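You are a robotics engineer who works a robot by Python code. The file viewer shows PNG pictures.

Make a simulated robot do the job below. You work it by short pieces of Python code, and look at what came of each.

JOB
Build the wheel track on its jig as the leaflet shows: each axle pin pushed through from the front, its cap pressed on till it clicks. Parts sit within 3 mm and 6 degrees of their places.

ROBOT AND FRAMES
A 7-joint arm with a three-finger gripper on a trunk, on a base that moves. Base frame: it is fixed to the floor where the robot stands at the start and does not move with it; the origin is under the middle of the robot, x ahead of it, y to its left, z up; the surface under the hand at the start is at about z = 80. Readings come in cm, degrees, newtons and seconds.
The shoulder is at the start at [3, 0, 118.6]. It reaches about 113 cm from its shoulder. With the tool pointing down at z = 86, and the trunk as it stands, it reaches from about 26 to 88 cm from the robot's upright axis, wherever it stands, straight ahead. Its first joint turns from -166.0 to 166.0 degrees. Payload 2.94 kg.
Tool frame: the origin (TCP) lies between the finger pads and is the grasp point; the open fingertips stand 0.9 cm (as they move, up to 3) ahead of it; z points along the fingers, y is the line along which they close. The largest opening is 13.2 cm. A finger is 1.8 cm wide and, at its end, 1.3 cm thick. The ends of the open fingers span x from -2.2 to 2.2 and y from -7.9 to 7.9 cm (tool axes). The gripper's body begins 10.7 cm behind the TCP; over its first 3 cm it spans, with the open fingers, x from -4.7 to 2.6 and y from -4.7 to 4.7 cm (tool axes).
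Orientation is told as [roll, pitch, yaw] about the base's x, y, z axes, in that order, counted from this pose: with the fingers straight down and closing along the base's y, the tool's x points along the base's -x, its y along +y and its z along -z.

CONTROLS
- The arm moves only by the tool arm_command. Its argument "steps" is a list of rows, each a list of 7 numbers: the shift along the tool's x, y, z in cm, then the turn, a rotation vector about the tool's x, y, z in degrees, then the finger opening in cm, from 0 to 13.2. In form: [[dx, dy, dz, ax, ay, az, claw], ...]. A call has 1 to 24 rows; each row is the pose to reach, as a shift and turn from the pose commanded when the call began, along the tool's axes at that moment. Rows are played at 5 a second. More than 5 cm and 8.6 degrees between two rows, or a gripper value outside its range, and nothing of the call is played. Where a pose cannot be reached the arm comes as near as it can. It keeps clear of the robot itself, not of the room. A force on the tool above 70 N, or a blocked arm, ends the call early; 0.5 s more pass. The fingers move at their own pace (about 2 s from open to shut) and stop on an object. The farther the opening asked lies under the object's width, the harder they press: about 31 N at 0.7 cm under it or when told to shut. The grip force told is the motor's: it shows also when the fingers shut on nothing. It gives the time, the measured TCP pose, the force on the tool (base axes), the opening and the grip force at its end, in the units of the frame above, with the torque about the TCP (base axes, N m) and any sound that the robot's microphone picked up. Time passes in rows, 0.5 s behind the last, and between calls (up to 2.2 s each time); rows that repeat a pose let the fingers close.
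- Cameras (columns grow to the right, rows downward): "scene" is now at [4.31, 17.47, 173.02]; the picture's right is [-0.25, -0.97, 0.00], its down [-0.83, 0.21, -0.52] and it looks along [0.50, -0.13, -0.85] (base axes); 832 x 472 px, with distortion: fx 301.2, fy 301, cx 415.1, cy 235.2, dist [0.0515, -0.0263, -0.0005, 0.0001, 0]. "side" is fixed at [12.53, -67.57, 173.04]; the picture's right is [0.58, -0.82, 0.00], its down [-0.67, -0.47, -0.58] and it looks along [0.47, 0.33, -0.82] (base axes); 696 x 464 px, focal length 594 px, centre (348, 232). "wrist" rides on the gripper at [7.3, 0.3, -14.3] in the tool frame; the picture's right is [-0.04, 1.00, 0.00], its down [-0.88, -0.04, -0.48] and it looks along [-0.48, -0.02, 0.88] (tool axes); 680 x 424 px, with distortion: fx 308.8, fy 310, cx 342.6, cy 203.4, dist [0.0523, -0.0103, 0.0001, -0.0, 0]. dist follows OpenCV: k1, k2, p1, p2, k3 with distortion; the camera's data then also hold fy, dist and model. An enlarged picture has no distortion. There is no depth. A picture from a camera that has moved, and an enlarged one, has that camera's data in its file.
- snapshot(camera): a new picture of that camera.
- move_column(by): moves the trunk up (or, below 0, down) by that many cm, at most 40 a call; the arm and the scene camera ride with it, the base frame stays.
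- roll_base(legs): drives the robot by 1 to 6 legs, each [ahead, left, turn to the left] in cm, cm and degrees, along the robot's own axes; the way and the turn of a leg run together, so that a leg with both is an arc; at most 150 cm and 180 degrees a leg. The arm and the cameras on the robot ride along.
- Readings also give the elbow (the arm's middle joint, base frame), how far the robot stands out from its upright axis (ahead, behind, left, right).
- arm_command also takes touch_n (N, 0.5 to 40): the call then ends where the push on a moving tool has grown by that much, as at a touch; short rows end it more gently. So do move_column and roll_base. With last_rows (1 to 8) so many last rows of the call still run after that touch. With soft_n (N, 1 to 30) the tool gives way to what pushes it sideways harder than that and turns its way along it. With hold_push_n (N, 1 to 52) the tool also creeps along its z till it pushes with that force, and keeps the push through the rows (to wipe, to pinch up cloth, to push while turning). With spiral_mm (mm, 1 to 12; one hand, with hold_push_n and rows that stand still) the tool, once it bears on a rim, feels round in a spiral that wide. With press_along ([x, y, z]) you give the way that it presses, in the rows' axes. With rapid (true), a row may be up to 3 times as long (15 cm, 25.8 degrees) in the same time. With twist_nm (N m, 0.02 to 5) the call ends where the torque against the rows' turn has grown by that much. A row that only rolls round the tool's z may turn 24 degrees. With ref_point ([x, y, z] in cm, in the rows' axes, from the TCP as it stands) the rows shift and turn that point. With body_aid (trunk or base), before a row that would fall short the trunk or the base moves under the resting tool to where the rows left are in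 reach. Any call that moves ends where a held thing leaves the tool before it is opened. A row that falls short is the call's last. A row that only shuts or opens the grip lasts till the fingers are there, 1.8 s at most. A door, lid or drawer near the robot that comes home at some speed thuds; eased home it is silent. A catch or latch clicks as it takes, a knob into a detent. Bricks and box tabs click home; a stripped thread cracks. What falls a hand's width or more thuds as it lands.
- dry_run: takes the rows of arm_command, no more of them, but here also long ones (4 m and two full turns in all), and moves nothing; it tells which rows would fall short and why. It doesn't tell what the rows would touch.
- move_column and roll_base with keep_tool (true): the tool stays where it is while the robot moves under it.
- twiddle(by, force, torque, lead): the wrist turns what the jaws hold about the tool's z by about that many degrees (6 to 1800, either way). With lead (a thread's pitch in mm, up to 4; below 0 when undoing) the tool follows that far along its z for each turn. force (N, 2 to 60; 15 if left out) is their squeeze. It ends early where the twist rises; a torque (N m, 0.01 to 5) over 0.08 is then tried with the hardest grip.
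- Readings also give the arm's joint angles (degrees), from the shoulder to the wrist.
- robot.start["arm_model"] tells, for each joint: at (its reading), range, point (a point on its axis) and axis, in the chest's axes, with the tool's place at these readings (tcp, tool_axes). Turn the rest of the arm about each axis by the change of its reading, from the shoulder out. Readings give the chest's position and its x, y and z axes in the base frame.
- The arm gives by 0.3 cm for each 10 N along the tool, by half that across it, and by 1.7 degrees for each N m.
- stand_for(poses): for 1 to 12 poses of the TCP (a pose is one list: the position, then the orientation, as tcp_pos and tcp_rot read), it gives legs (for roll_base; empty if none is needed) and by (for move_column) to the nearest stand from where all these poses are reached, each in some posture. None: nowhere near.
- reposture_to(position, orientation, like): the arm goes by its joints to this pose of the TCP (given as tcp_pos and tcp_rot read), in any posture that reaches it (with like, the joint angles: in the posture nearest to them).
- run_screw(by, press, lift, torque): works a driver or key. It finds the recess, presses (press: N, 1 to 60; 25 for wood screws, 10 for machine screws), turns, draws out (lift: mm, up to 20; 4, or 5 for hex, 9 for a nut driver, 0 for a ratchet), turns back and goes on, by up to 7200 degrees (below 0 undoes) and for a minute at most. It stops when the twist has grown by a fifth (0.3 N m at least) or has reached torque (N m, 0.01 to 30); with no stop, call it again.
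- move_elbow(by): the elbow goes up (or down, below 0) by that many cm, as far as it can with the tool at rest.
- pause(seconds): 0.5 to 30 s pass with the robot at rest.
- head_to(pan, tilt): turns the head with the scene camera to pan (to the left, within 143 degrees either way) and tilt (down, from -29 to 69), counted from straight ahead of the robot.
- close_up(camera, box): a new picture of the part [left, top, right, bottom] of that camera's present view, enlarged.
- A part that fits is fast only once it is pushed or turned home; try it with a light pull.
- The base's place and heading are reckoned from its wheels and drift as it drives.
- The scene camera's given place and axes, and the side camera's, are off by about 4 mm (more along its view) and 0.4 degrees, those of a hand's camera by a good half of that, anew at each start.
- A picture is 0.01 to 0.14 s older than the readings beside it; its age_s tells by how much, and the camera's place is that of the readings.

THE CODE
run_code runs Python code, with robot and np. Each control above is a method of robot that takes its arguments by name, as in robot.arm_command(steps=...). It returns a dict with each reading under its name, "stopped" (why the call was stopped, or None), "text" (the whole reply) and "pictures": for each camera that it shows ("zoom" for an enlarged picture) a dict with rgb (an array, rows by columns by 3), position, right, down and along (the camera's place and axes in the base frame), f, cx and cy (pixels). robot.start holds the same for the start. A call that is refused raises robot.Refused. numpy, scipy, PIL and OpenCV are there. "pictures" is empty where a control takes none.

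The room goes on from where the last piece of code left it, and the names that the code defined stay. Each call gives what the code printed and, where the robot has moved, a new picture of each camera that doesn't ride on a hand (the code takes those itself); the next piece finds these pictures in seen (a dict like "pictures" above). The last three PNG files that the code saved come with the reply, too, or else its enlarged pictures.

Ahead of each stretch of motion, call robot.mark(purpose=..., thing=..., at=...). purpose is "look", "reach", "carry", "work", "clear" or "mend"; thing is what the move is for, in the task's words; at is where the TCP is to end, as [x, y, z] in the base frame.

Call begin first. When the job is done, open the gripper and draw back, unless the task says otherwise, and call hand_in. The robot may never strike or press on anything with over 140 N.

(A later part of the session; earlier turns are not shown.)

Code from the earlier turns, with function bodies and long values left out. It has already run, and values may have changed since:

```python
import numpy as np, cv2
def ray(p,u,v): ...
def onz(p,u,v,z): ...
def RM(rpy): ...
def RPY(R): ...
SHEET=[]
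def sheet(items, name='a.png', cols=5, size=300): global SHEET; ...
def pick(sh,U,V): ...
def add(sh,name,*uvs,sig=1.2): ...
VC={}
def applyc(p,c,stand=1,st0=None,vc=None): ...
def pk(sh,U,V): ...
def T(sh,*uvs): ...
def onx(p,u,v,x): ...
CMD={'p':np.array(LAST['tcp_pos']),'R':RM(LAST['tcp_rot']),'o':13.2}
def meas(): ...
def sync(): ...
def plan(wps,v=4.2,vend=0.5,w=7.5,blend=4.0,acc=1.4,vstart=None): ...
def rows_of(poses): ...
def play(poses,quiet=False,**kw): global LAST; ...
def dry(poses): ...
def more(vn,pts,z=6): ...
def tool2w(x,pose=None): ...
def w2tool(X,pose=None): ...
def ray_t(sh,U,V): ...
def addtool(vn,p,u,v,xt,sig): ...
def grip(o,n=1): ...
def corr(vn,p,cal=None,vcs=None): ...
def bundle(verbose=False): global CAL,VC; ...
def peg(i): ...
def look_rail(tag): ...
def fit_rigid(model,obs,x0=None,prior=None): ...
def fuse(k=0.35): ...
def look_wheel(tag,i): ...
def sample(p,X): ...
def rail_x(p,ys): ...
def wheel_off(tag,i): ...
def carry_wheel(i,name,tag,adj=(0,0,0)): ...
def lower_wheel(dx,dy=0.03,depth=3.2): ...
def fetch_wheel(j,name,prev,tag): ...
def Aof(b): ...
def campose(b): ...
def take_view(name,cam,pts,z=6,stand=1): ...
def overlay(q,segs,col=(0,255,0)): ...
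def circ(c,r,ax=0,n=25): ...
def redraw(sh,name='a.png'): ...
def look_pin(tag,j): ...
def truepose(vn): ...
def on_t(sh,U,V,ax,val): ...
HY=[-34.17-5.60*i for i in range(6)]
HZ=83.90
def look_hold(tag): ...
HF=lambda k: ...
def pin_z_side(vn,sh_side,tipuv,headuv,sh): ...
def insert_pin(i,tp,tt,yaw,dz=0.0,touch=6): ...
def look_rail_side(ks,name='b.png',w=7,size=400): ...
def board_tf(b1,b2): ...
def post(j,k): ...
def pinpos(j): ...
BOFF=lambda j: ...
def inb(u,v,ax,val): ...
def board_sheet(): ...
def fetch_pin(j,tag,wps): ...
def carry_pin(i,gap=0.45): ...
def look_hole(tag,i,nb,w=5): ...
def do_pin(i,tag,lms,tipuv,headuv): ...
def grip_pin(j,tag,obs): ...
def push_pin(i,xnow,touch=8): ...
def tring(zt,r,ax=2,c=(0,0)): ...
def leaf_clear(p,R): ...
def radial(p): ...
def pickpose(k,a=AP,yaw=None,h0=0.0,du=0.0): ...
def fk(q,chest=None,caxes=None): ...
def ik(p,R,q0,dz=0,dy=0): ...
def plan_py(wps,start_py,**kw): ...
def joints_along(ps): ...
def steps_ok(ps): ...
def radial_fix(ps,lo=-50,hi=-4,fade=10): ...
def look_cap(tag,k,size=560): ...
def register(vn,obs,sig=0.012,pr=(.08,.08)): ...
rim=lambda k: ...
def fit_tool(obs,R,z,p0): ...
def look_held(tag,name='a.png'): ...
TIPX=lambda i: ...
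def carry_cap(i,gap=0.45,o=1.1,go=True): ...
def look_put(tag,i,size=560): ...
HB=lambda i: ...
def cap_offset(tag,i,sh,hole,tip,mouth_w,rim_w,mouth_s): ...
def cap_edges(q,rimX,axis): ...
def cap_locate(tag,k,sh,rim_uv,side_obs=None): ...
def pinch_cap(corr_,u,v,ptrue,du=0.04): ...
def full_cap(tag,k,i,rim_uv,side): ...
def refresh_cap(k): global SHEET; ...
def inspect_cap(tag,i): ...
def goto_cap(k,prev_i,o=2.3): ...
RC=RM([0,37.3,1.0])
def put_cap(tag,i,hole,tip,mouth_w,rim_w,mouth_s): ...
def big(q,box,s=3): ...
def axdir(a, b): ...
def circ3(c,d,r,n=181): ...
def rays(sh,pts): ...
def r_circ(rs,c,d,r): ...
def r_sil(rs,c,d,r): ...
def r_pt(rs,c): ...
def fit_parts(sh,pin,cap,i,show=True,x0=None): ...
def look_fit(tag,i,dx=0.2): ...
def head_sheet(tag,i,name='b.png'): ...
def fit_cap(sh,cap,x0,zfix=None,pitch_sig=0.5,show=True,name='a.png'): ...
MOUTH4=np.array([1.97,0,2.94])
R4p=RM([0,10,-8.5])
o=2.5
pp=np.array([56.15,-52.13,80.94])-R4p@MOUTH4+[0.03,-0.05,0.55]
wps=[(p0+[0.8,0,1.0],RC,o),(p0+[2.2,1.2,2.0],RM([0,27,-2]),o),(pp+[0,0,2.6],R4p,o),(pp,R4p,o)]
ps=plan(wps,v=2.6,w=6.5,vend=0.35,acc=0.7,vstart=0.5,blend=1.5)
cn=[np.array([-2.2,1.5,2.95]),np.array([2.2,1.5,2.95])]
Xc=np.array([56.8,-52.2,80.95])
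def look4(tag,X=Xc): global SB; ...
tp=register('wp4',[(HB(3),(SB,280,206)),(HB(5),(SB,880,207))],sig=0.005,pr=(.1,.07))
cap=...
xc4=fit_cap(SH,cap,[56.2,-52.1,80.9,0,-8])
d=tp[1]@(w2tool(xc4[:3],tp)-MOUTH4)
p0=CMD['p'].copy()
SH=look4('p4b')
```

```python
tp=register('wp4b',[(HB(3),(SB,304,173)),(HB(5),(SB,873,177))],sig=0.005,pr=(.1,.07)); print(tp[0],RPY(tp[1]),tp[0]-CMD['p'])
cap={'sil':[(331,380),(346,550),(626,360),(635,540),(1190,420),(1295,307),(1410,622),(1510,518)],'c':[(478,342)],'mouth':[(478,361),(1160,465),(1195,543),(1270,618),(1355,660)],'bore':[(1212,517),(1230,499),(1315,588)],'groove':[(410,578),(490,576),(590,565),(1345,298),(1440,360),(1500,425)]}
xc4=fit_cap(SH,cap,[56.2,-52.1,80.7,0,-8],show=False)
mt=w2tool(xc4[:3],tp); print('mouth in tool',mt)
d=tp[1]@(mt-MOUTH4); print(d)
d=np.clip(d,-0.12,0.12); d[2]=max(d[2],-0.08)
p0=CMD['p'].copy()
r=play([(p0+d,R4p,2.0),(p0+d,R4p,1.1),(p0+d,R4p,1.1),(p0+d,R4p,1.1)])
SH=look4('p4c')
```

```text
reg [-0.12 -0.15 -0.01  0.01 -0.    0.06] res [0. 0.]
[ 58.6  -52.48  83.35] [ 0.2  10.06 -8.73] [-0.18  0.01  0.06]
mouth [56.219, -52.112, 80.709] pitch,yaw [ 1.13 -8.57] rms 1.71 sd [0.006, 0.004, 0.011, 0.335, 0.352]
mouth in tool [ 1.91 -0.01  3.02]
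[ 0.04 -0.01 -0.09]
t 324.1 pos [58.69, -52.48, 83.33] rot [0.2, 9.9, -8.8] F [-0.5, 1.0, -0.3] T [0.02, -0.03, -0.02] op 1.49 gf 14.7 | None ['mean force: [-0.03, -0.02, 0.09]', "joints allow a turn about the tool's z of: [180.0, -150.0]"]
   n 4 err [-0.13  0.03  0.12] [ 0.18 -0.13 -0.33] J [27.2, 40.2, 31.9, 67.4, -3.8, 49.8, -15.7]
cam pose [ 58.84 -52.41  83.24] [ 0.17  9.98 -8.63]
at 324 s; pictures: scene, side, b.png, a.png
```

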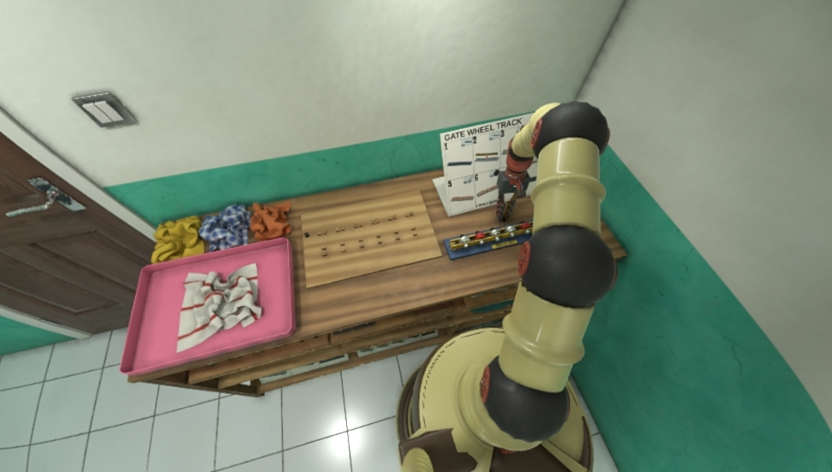

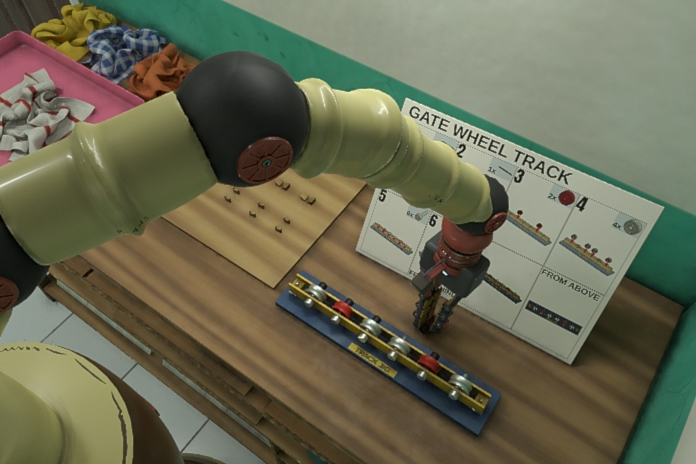

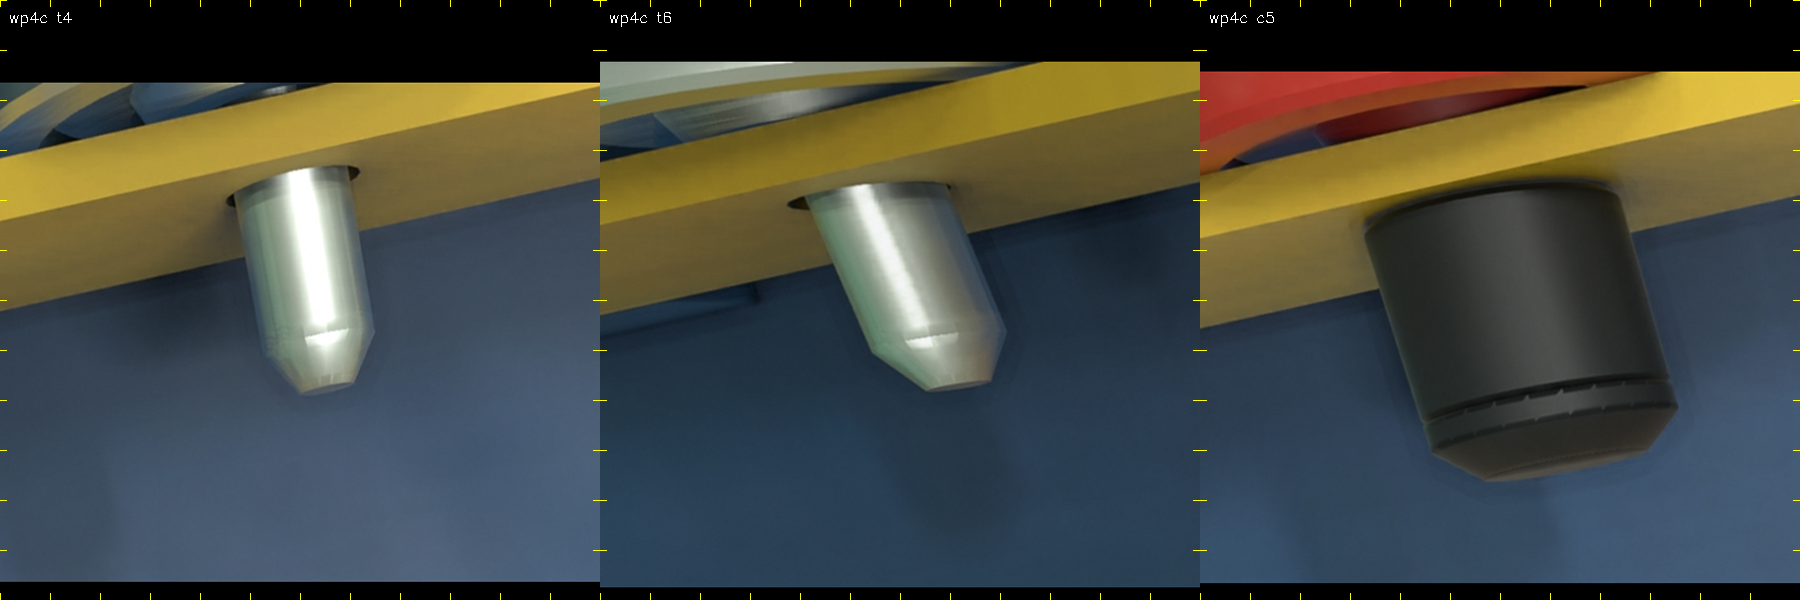

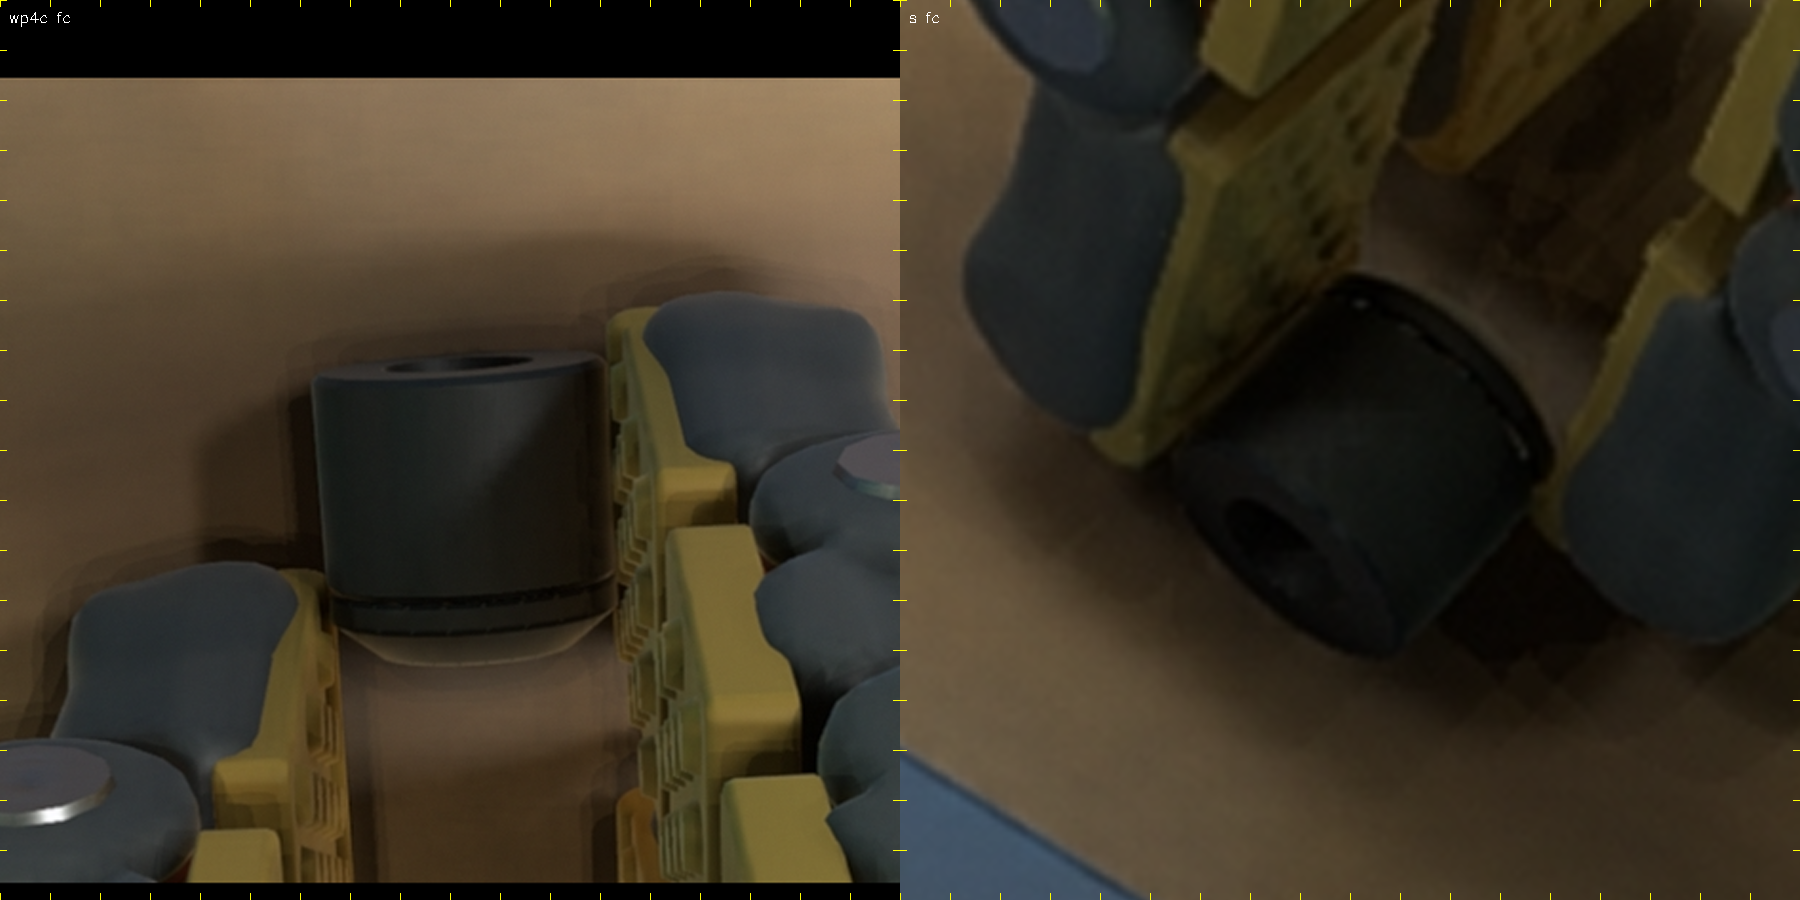

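```python
tp=register('wp4c',[(HB(3),(SB,293,187)),(HB(5),(SB,870,196))],sig=0.005,pr=(.1,.07)); print(tp[0],RPY(tp[1]),tp[0]-CMD['p'])
cap={'sil':[(313,400),(328,580),(607,385),(614,560),(1202,420),(1307,307),(1422,622),(1522,518)],'c':[(459,365)],'mouth':[(459,385),(1173,465),(1208,543),(1283,618),(1368,658)],'bore':[(1224,516),(1242,498),(1327,587)],'groove':[(390,603),(470,601),(570,590),(1357,298),(1452,360),(1512,425)]}
xc4=fit_cap(SH,cap,[56.2,-52.1,80.7,0,-8],show=False)
MT4=w2tool(xc4[:3],tp); print('mouth in tool',MT4,'axis in tool',tp[1].T@axdir(*xc4[3:5]))
off=CMD['p']-tp[0]
R4=RM([0,10,0.15]); p0=CMD['p'].copy(); o=1.1
pre=np.array([TIPX(3)+0.45,HY[3],83.90])-R4@MT4+off
wps=[(p0+[0,0,1.6],R4p,o),(pre+[1.0,-0.1,0],R4,o),(pre,R4,o)]
ps=plan(wps,v=1.5,w=4,vend=0.3,acc=0.5,vstart=0.4,blend=1.5)
for p,R,_ in ps: print(p,RPY(R),[tuple(map(float,(p+R@c).round(1))) for c in cn])
robot.mark(purpose='carry',thing='cap',at=list(pre))
r=play(ps)
def look44(tag,dx=0.4):
    X=np.array([TIPX(3)+dx,HY[3],HZ])
    V=take_view('wq'+tag,'wrist',{'z6':X,'t6':np.array([TIPX(5)-0.3,HY[5],HZ]),'c5':HB(4)+[.7,0,0],'c3':HB(2)+[.7,0,0],'head':HF(3)+[-.5,0,0]},z=6); more('s',{'z6':X,'headn':HF(3)+[-.5,0,0]},z=6)
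    print('cam pose',V['pos'],RPY(V['R']))
    sheet([('wq'+tag,'head',HF(3)+[-.5,0,0],3.6),('wq'+tag,'t6',np.array([TIPX(5)-0.3,HY[5],HZ]),3.6),('s','headn',HF(3)+[-.5,0,0],3.6)],'b.png',cols=3,size=600); global SB; SB=SHEET
    overlay(SB[2],[circ(HF(3)+[-.94,0,-.07],.66)]); redraw(SB,'b.png')
    return sheet([('wq'+tag,'z6',X,3.6),('s','z6',X+[0.3,0,0],3.6)],'a.png',cols=2,size=900)
SH=look44('4b')
```

```text
reg [-0.18 -0.08  0.01 -0.01 -0.   -0.08] res [0. 0.]
[ 58.65 -52.49  83.25] [ 0.16  9.98 -8.71] [-0.16  0.02  0.04]
mouth [56.254, -52.161, 80.717] pitch,yaw [ 1.08 -8.69] rms 1.72 sd [0.007, 0.004, 0.017, 0.348, 0.339]
mouth in tool [ 1.95 -0.05  2.92] axis in tool [-0.98  0.   -0.19]
[ 58.82 -52.51  83.6 ] [ 0.  10.  -8.5] [(60.7, -51.3, 80.3), (56.4, -50.6, 81.1)]
[ 58.77 -52.48  84.45] [ 0.   10.   -8.32] [(60.6, -51.2, 81.2), (56.3, -50.6, 81.9)]
[ 58.06 -52.04  85.32] [-0.   10.   -5.75] [(59.9, -50.7, 82.0), (55.5, -50.3, 82.8)]
[ 57.08 -51.44  85.96] [-0.   10.   -2.24] [(58.8, -50.0, 82.7), (54.5, -49.8, 83.4)]
[ 56.32 -51.06  86.35] [ 0.   10.   -0.09] [(58.0, -49.6, 83.1), (53.6, -49.6, 83.8)]
[ 55.71 -50.96  86.39] [ 0.   10.    0.15] [(57.4, -49.5, 83.1), (53.0, -49.5, 83.9)]
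[ 55.42 -50.93  86.39] [ 0.   10.    0.15] [(57.1, -49.4, 83.1), (52.7, -49.4, 83.9)]
t 325.9 pos [55.18, -50.89, 86.47] rot [0.0, 10.2, -0.1] F [-0.1, 0.5, 1.2] T [0.01, -0.02, -0.02] op 1.49 gf 15.0 | None ["joints allow a turn about the tool's z of: [190.0, -150.0]"]
   n 7 err [-0.24  0.04  0.08] [-0.    0.2  -0.25] J [26.6, 32.1, 34.2, 75.1, -5.9, 47.6, -22.1]
cam pose [ 55.37 -50.84  86.41] [ 0.07 10.23 -0.09]
at 326 s; pictures: scene, side, b.png, a.png
```

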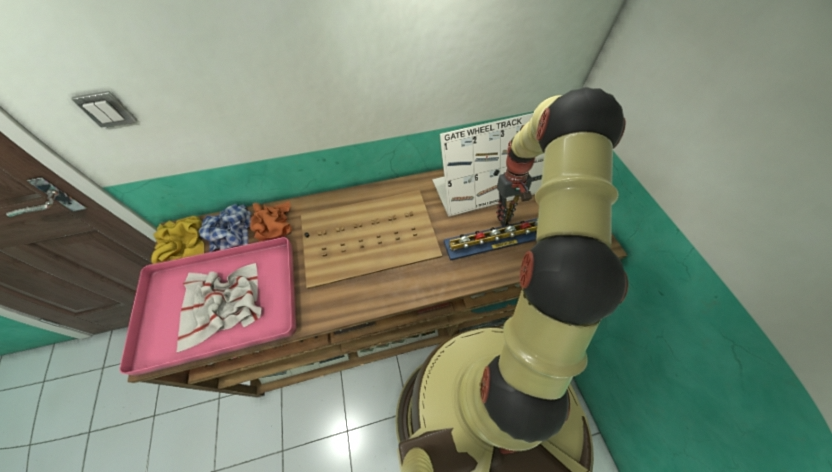

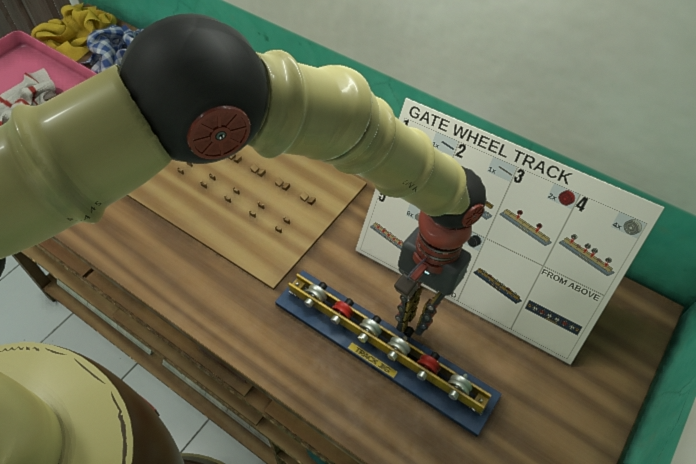

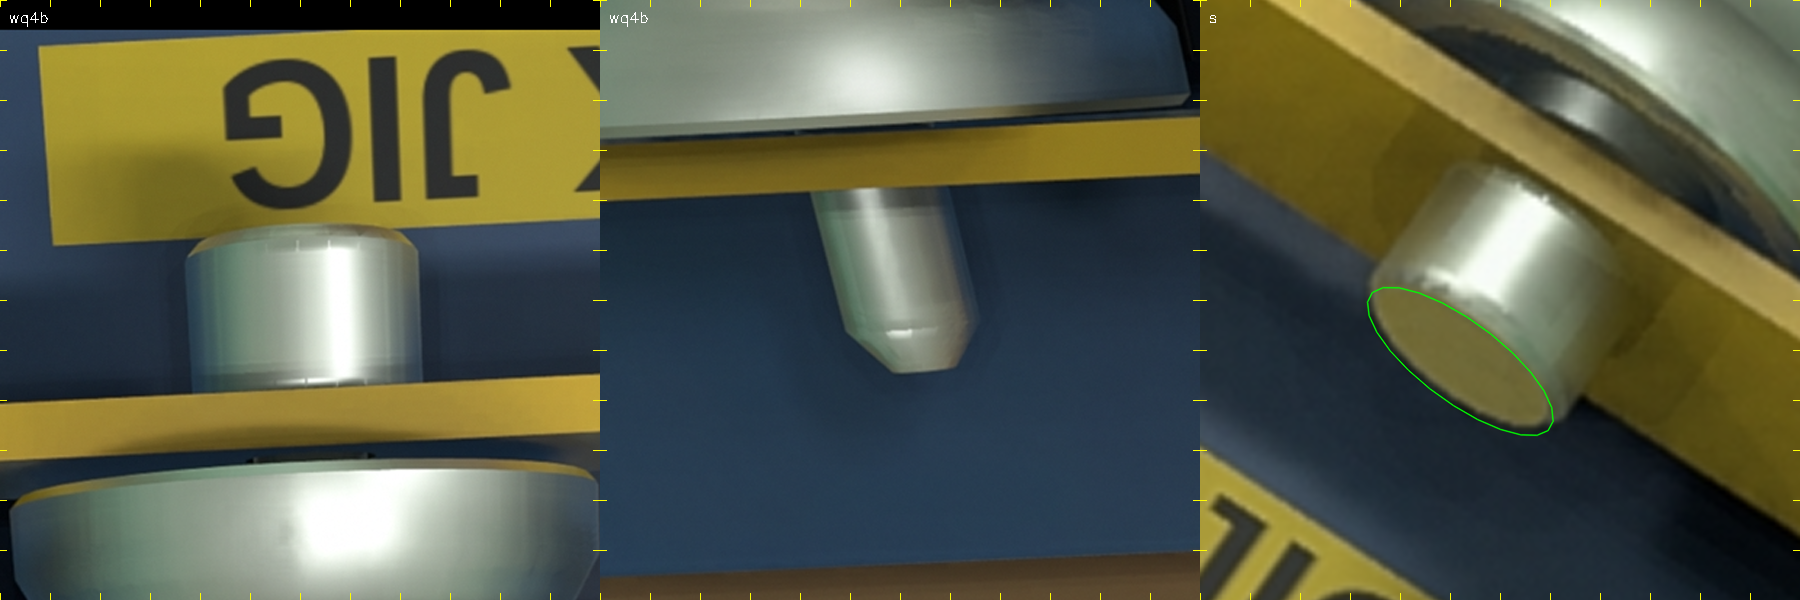

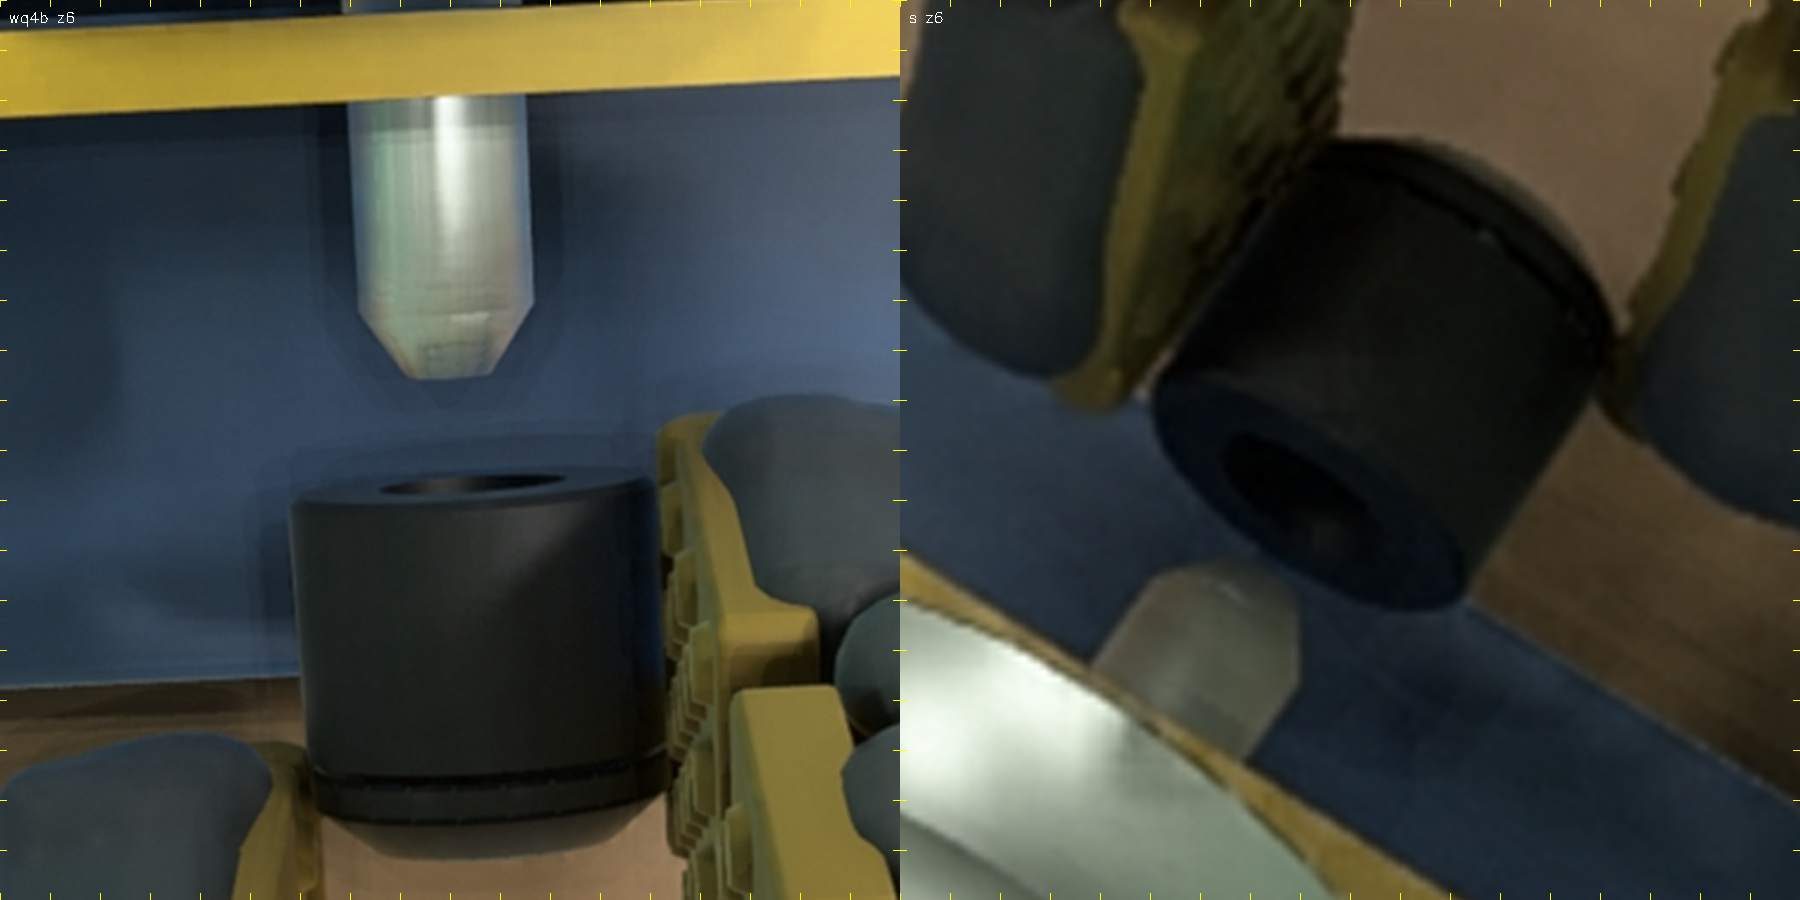

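```python
SH4,SB4=SH,SB
vc=VC.pop('wp4c')
sb=sheet([('wp4c','t4',np.array([TIPX(3)-0.3,HY[3],HZ]),3.6),('wp4c','t6',np.array([TIPX(5)-0.3,HY[5],HZ]),3.6)],'c.png',cols=3,size=600)
VC['wp4c']=vc
t4=onz(*pk(sb,327,388),83.85); t6=onz(*pk(sb,959,386),83.85); print(t4,t6)
tp=register('wq4b',[(t4,(SH4,451,374)),(t6,(SB4,925,369))],sig=0.005,pr=(.1,.07)); print(tp[0],RPY(tp[1]),tp[0]-CMD['p'],'mouth by model',tool2w(MT4,tp))
pin={'sil':[(349,130),(358,295),(526,125),(533,290),(1100,658),(1145,592),(1255,755),(1293,697)],'tip':[(451,374)],'flat':[(1237,558),(1262,567)],'sh':[(359,310),(534,302),(1153,582),(1299,680)]}
cap={'sil':[(293,530),(308,750),(657,500),(1172,352),(1250,235),(1482,575),(1590,405)],'c':[(472,485)],'mouth':[(473,507),(1152,410),(1174,465),(1234,537),(1324,593),(1414,610),(1458,600)],'bore':[(1222,457),(1250,431),(1382,537),(1344,556),(1324,459)],'groove':[(380,780),(490,778),(600,767),(1393,180),(1493,235),(1563,300)]}
xf=fit_parts(SH4,pin,cap,3)
```

```text
[ 52.4  -50.97  83.85] [ 52.38 -62.16  83.85]
reg [-0.09 -0.02 -0.03  0.    0.    0.01] res [0. 0.]
[ 55.28 -50.86  86.38] [ 0.07 10.23 -0.08] [-0.14  0.07 -0.02] mouth by model [ 52.85 -50.9   83.86]
tip [ 52.4  -50.98  83.85] pitch,yaw [0.15 0.33] | mouth [ 52.83 -50.91  83.88] pitch,yaw [0.3  1.01] | dims [0.35 0.27 0.74 0.37 0.16 1.06] rms 0.84
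mouth-tip [0.435, 0.064, 0.025]
at 326 s; pictures: c.png, a.png
```

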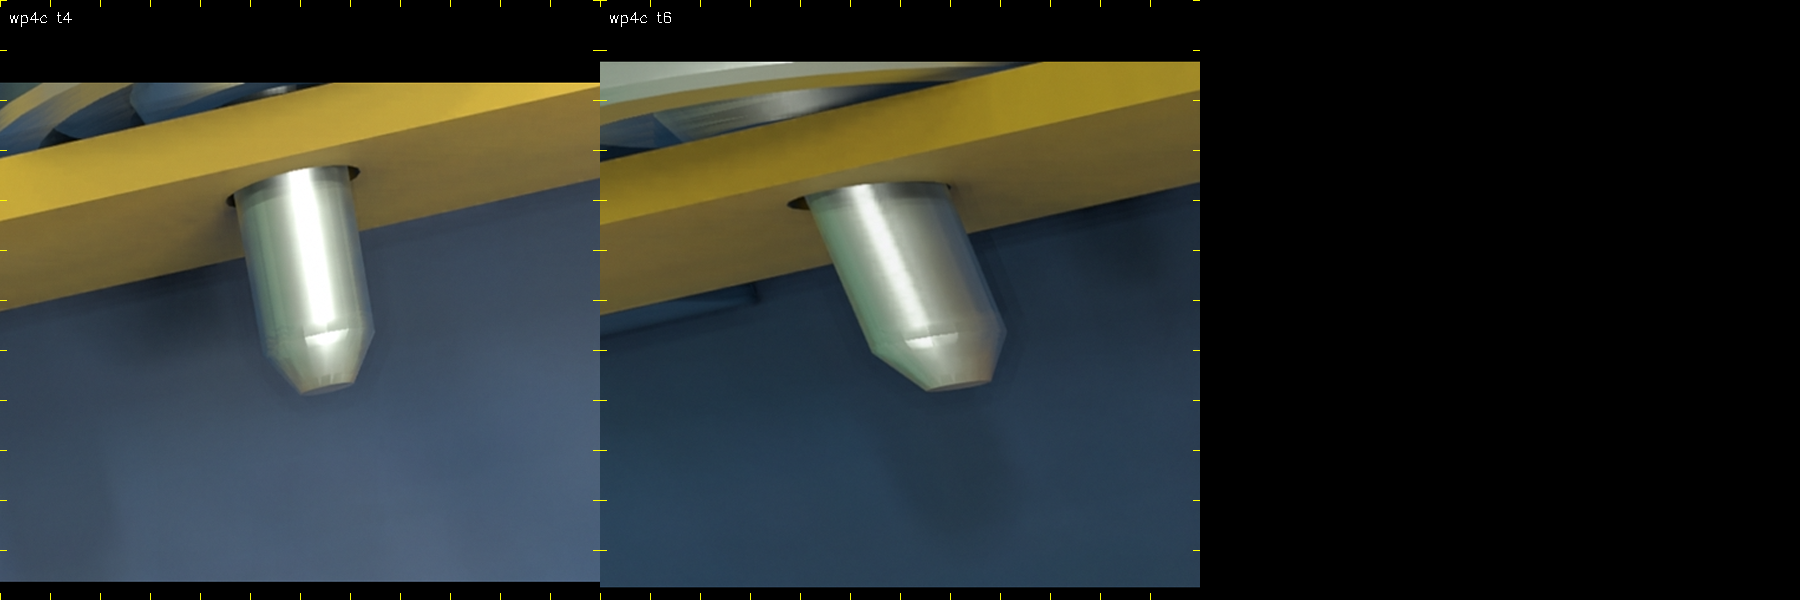

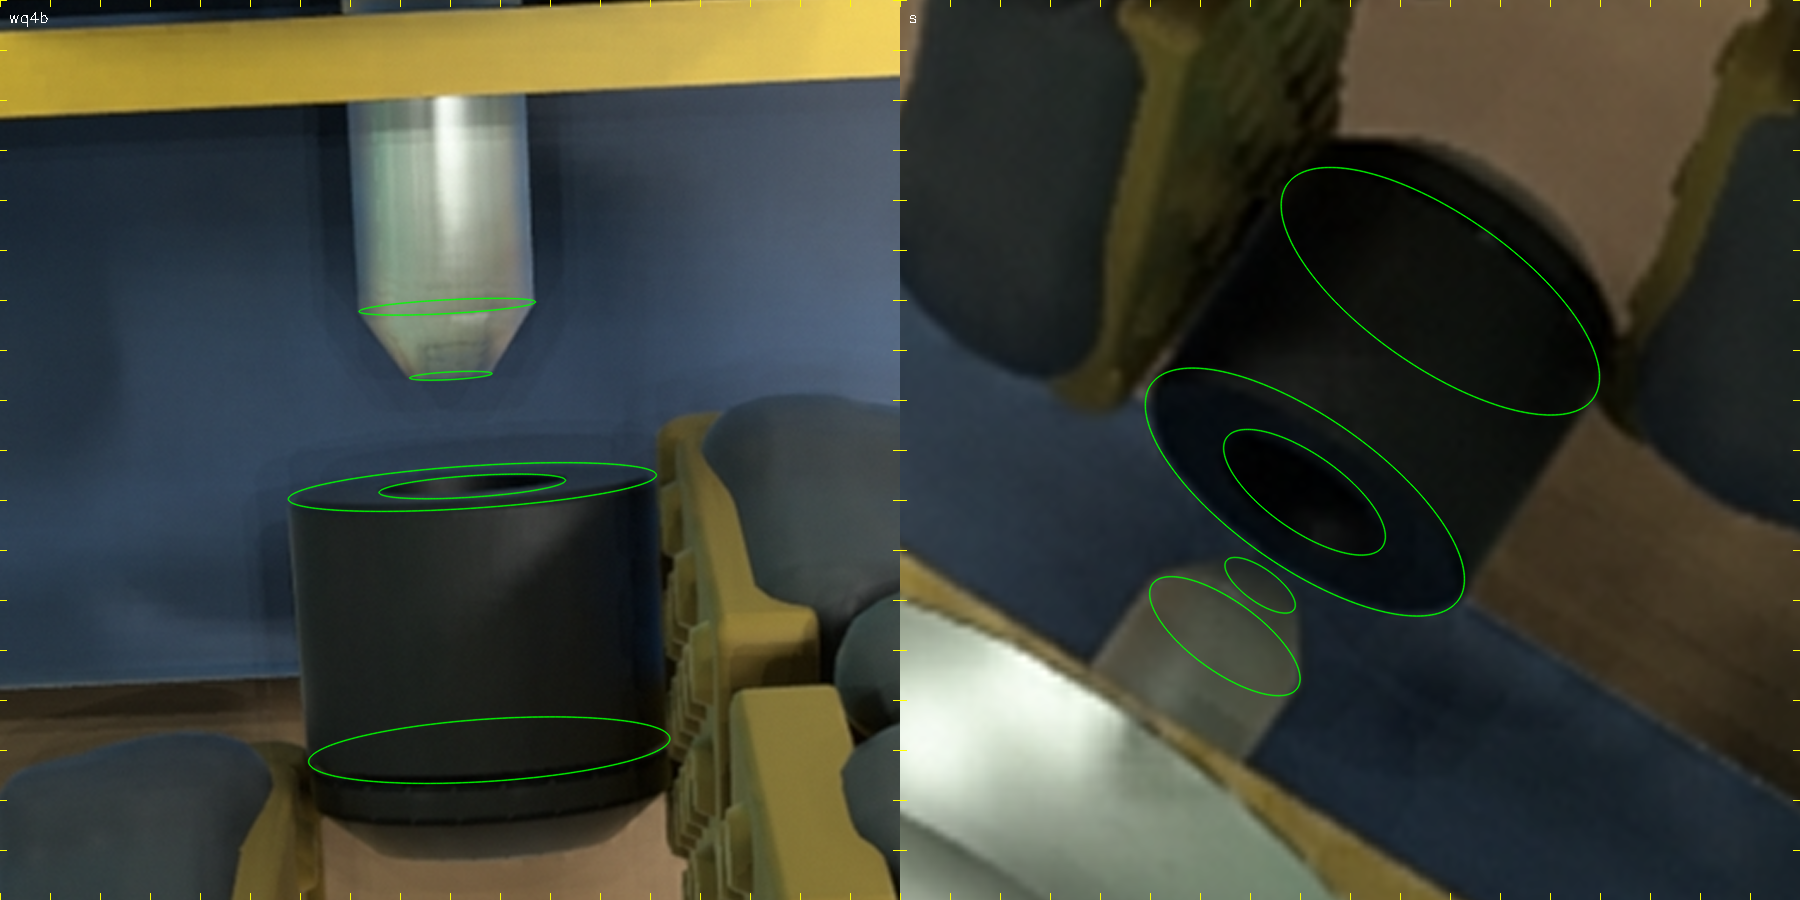

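```python
p0=CMD['p'].copy()
robot.mark(purpose='work',thing='cap',at=list(p0+[-1.4,0,0]))
r=play([(p0+[-0.18,-0.05,0.01],R4,1.1),(p0+[-0.38,-0.065,0.015],R4,1.1),(p0+[-0.5,-0.065,0.015],R4,1.1)])
SH=look44('4c')
```

```text
t 326.9 pos [54.79, -51.02, 86.55] rot [0.0, 10.1, -0.1] F [-0.2, 0.3, 0.3] T [0.0, -0.02, 0.01] op 1.49 gf 14.5 | None ["joints allow a turn about the tool's z of: [190.0, -150.0]"]
   n 3 err [-0.13 -0.02  0.14] [-0.    0.1  -0.25] J [26.9, 31.6, 34.5, 75.7, -6.0, 47.2, -22.3]
cam pose [ 54.85 -50.98  86.46] [ 0.   10.24 -0.15]
at 327 s; pictures: scene, side, b.png, a.png
```

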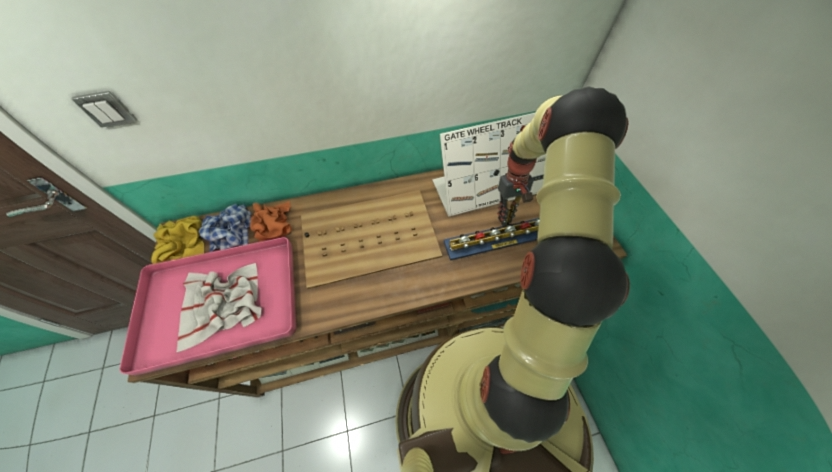

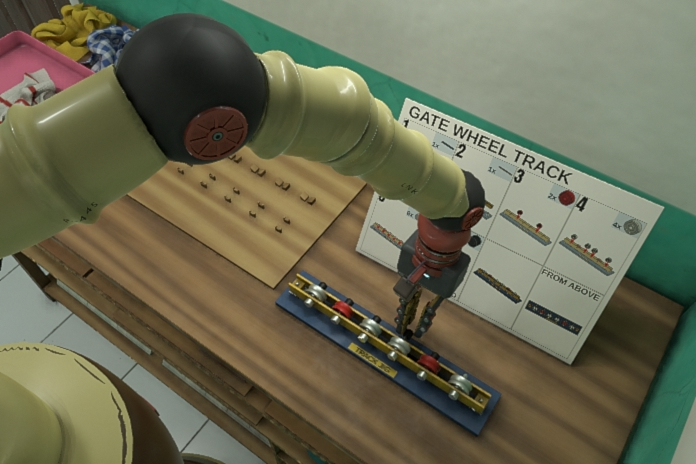

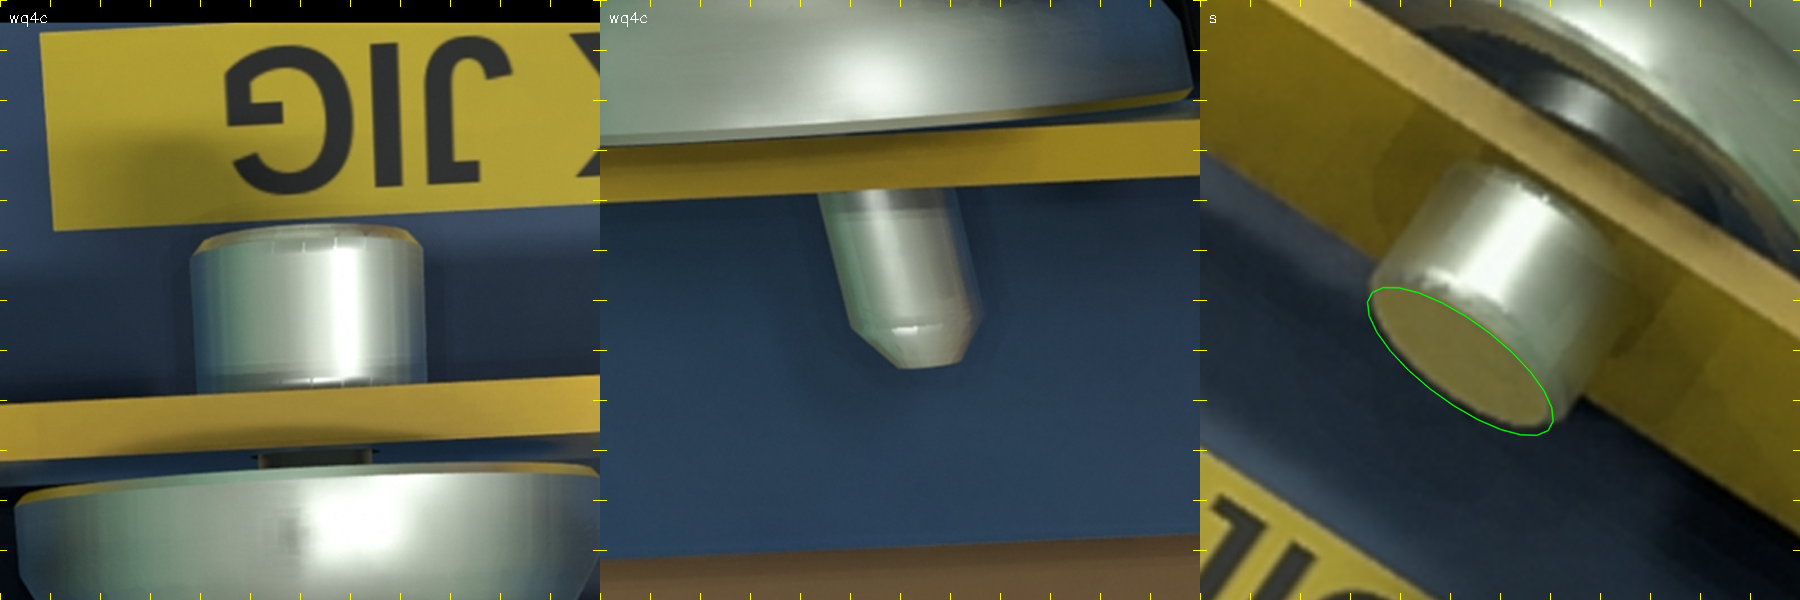

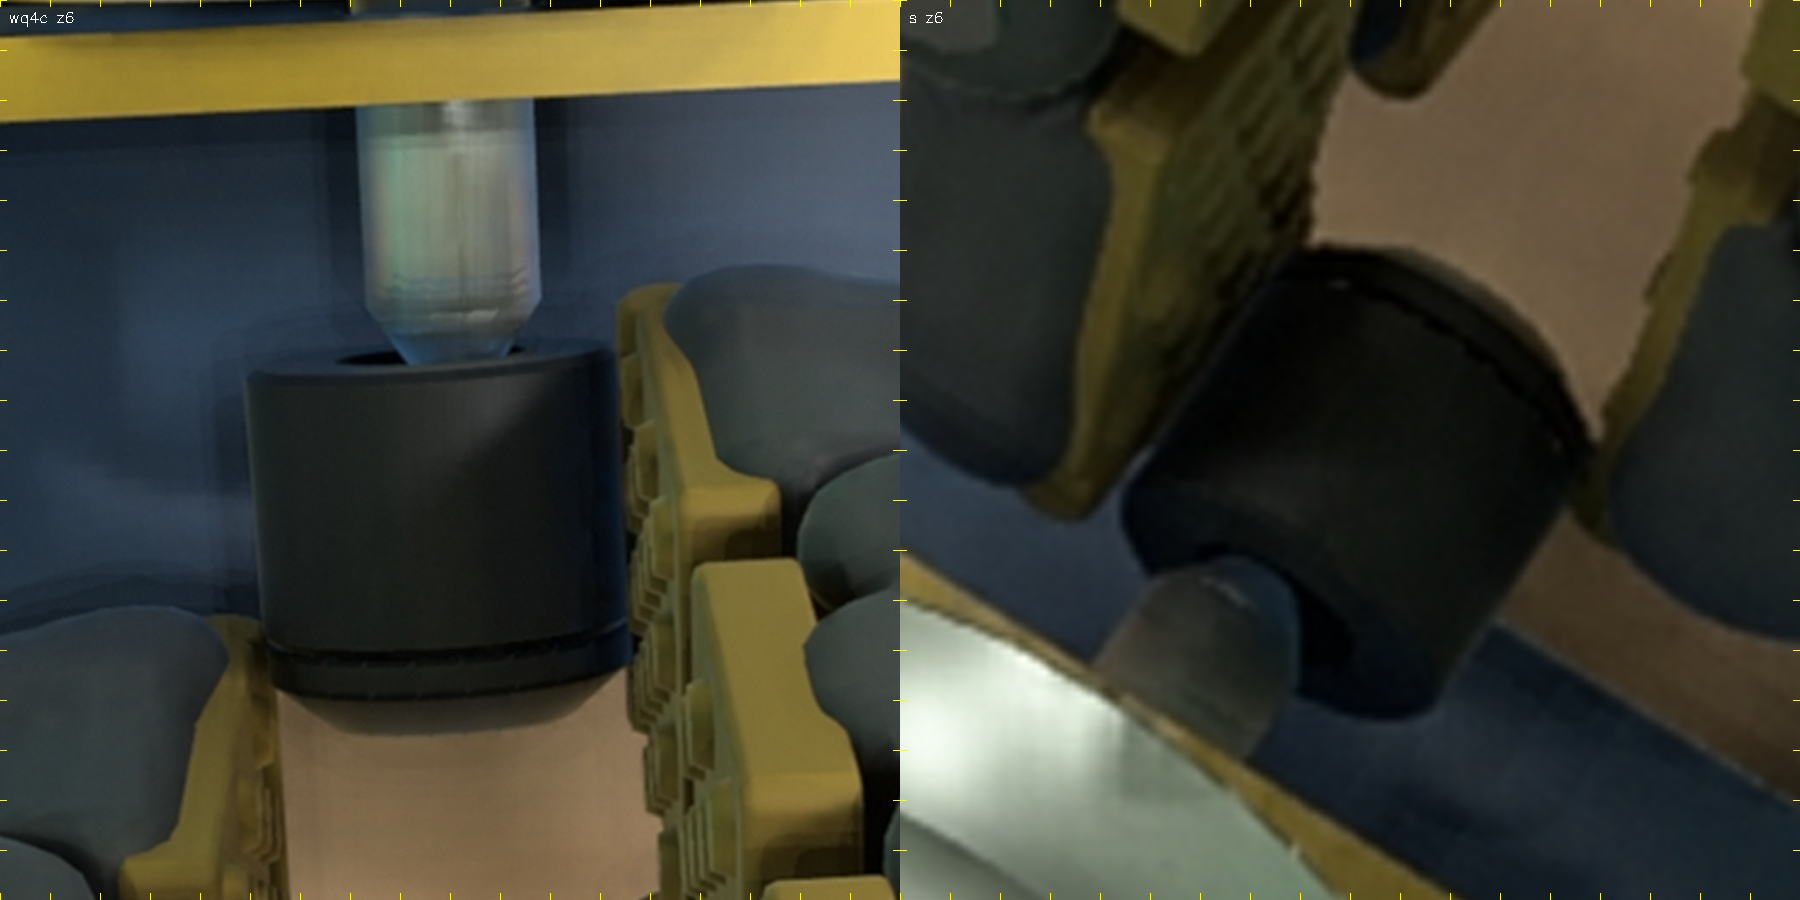

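```python
tp=register('wq4c',[(t4,(SH,458,373)),(t6,(SB,931,364))],sig=0.005,pr=(.1,.07)); print(tp[0],RPY(tp[1]),tp[0]-CMD['p'],'mouth by model',tool2w(MT4,tp))
pin={'sil':[(357,130),(365,295),(534,125),(540,290),(1100,658),(1145,592),(1255,755),(1293,697)],'flat':[(1237,558),(1262,567)],'sh':[(366,308),(541,299),(1153,582),(1299,680)]}
cap={'sil':[(248,400),(264,630),(617,375),(1142,457),(1222,341),(1455,683),(1563,513)],'c':[(430,355)],'mouth':[(431,379),(1122,515),(1142,568),(1385,719),(1430,709)],'bore':[(1220,539),(1352,646),(1294,567)],'groove':[(337,655),(447,654),(557,642),(1364,287),(1464,342),(1534,407)]}
xf=fit_parts(SH,pin,cap,3,x0=xf+np.array([0]*5+[-.5,-.15]+[0]*9))
```

```text
reg [-0.09 -0.04 -0.01 -0.01  0.    0.08] res [0. 0.]
[ 54.76 -51.03  86.45] [-0.01 10.24 -0.07] [-0.16 -0.03  0.05] mouth by model [ 52.33 -51.07  83.93]
tip [ 52.4  -50.98  83.85] pitch,yaw [0.2  0.16] | mouth [ 52.32 -51.09  84.  ] pitch,yaw [1.27 0.93] | dims [0.35 0.27 0.74 0.36 0.16 1.05] rms 0.79
mouth-tip [-0.078, -0.108, 0.145]
at 327 s; pictures: a.png
```

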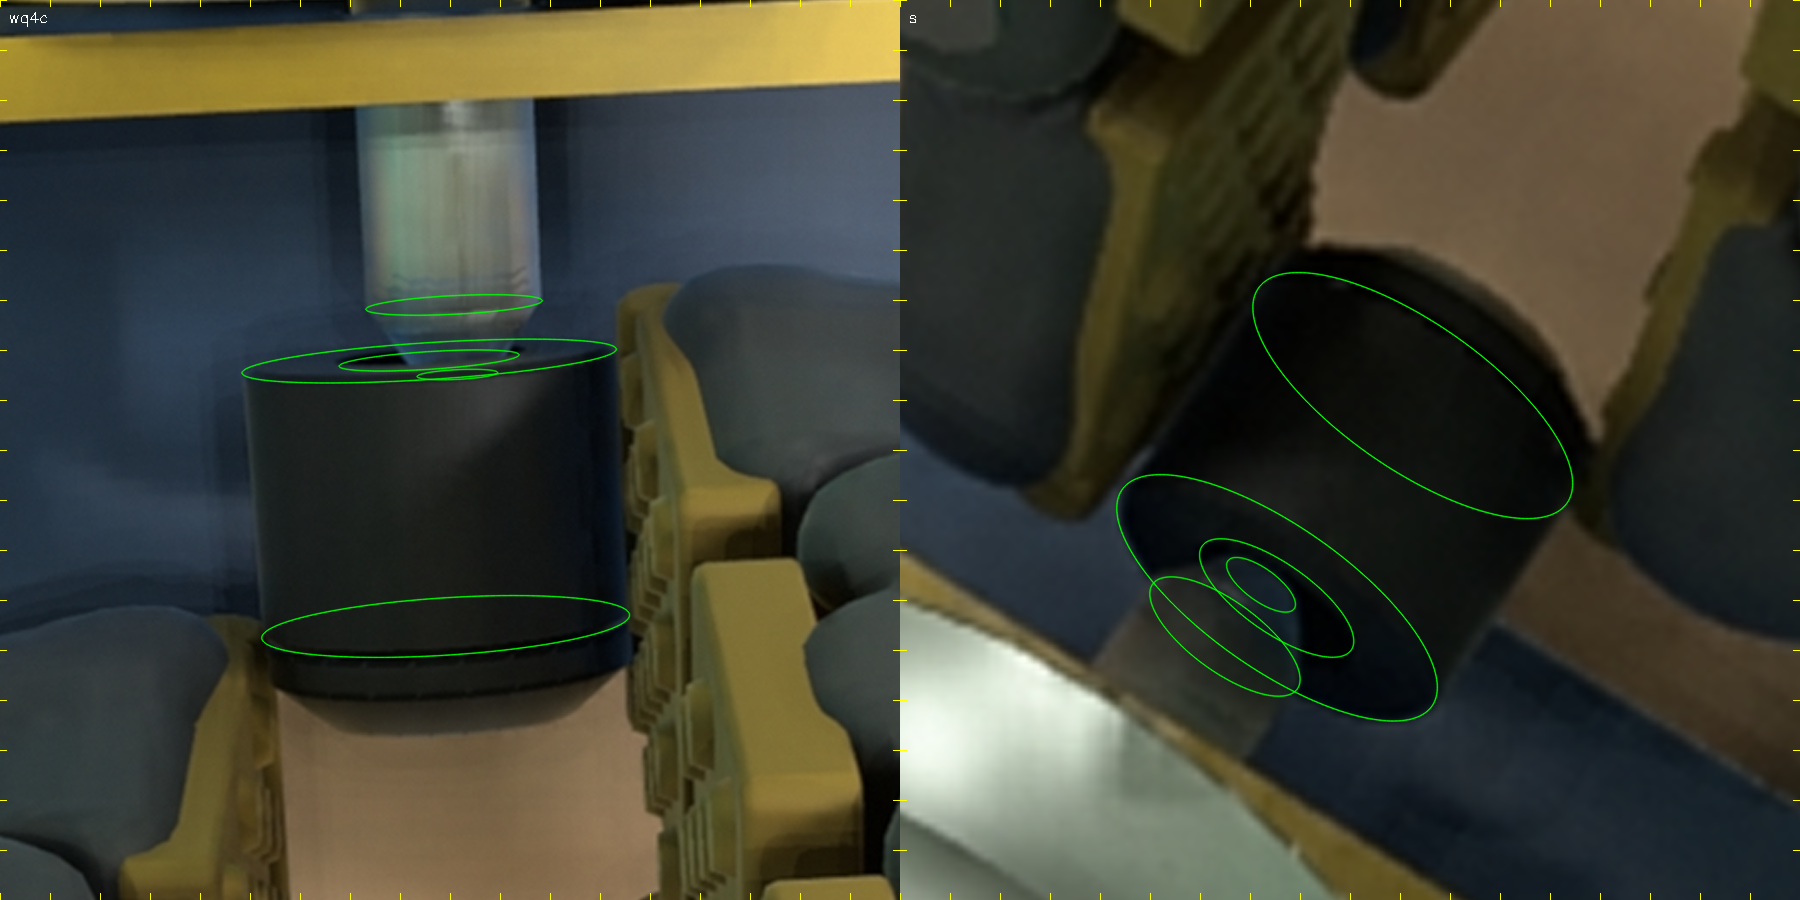

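```python
p0=CMD['p'].copy()
r=play([(p0+[-0.04,0.095,-0.08],R4,1.1)])
SH=look44('4d')
```

```text
t 327.3 pos [54.64, -50.78, 86.2] rot [0.0, 10.2, -0.1] F [0.4, -1.1, 0.5] T [-0.03, 0.04, 0.02] op 1.49 gf 14.7 | None ["joints allow a turn about the tool's z of: [190.0, -150.0]"]
   n 1 err [-0.24  0.12 -0.13] [-0.    0.2  -0.25] J [26.8, 31.6, 34.7, 75.8, -6.1, 46.9, -22.1]
cam pose [ 54.89 -50.71  86.19] [ 0.02 10.23 -0.06]
at 327 s; pictures: scene, side, b.png, a.png
```

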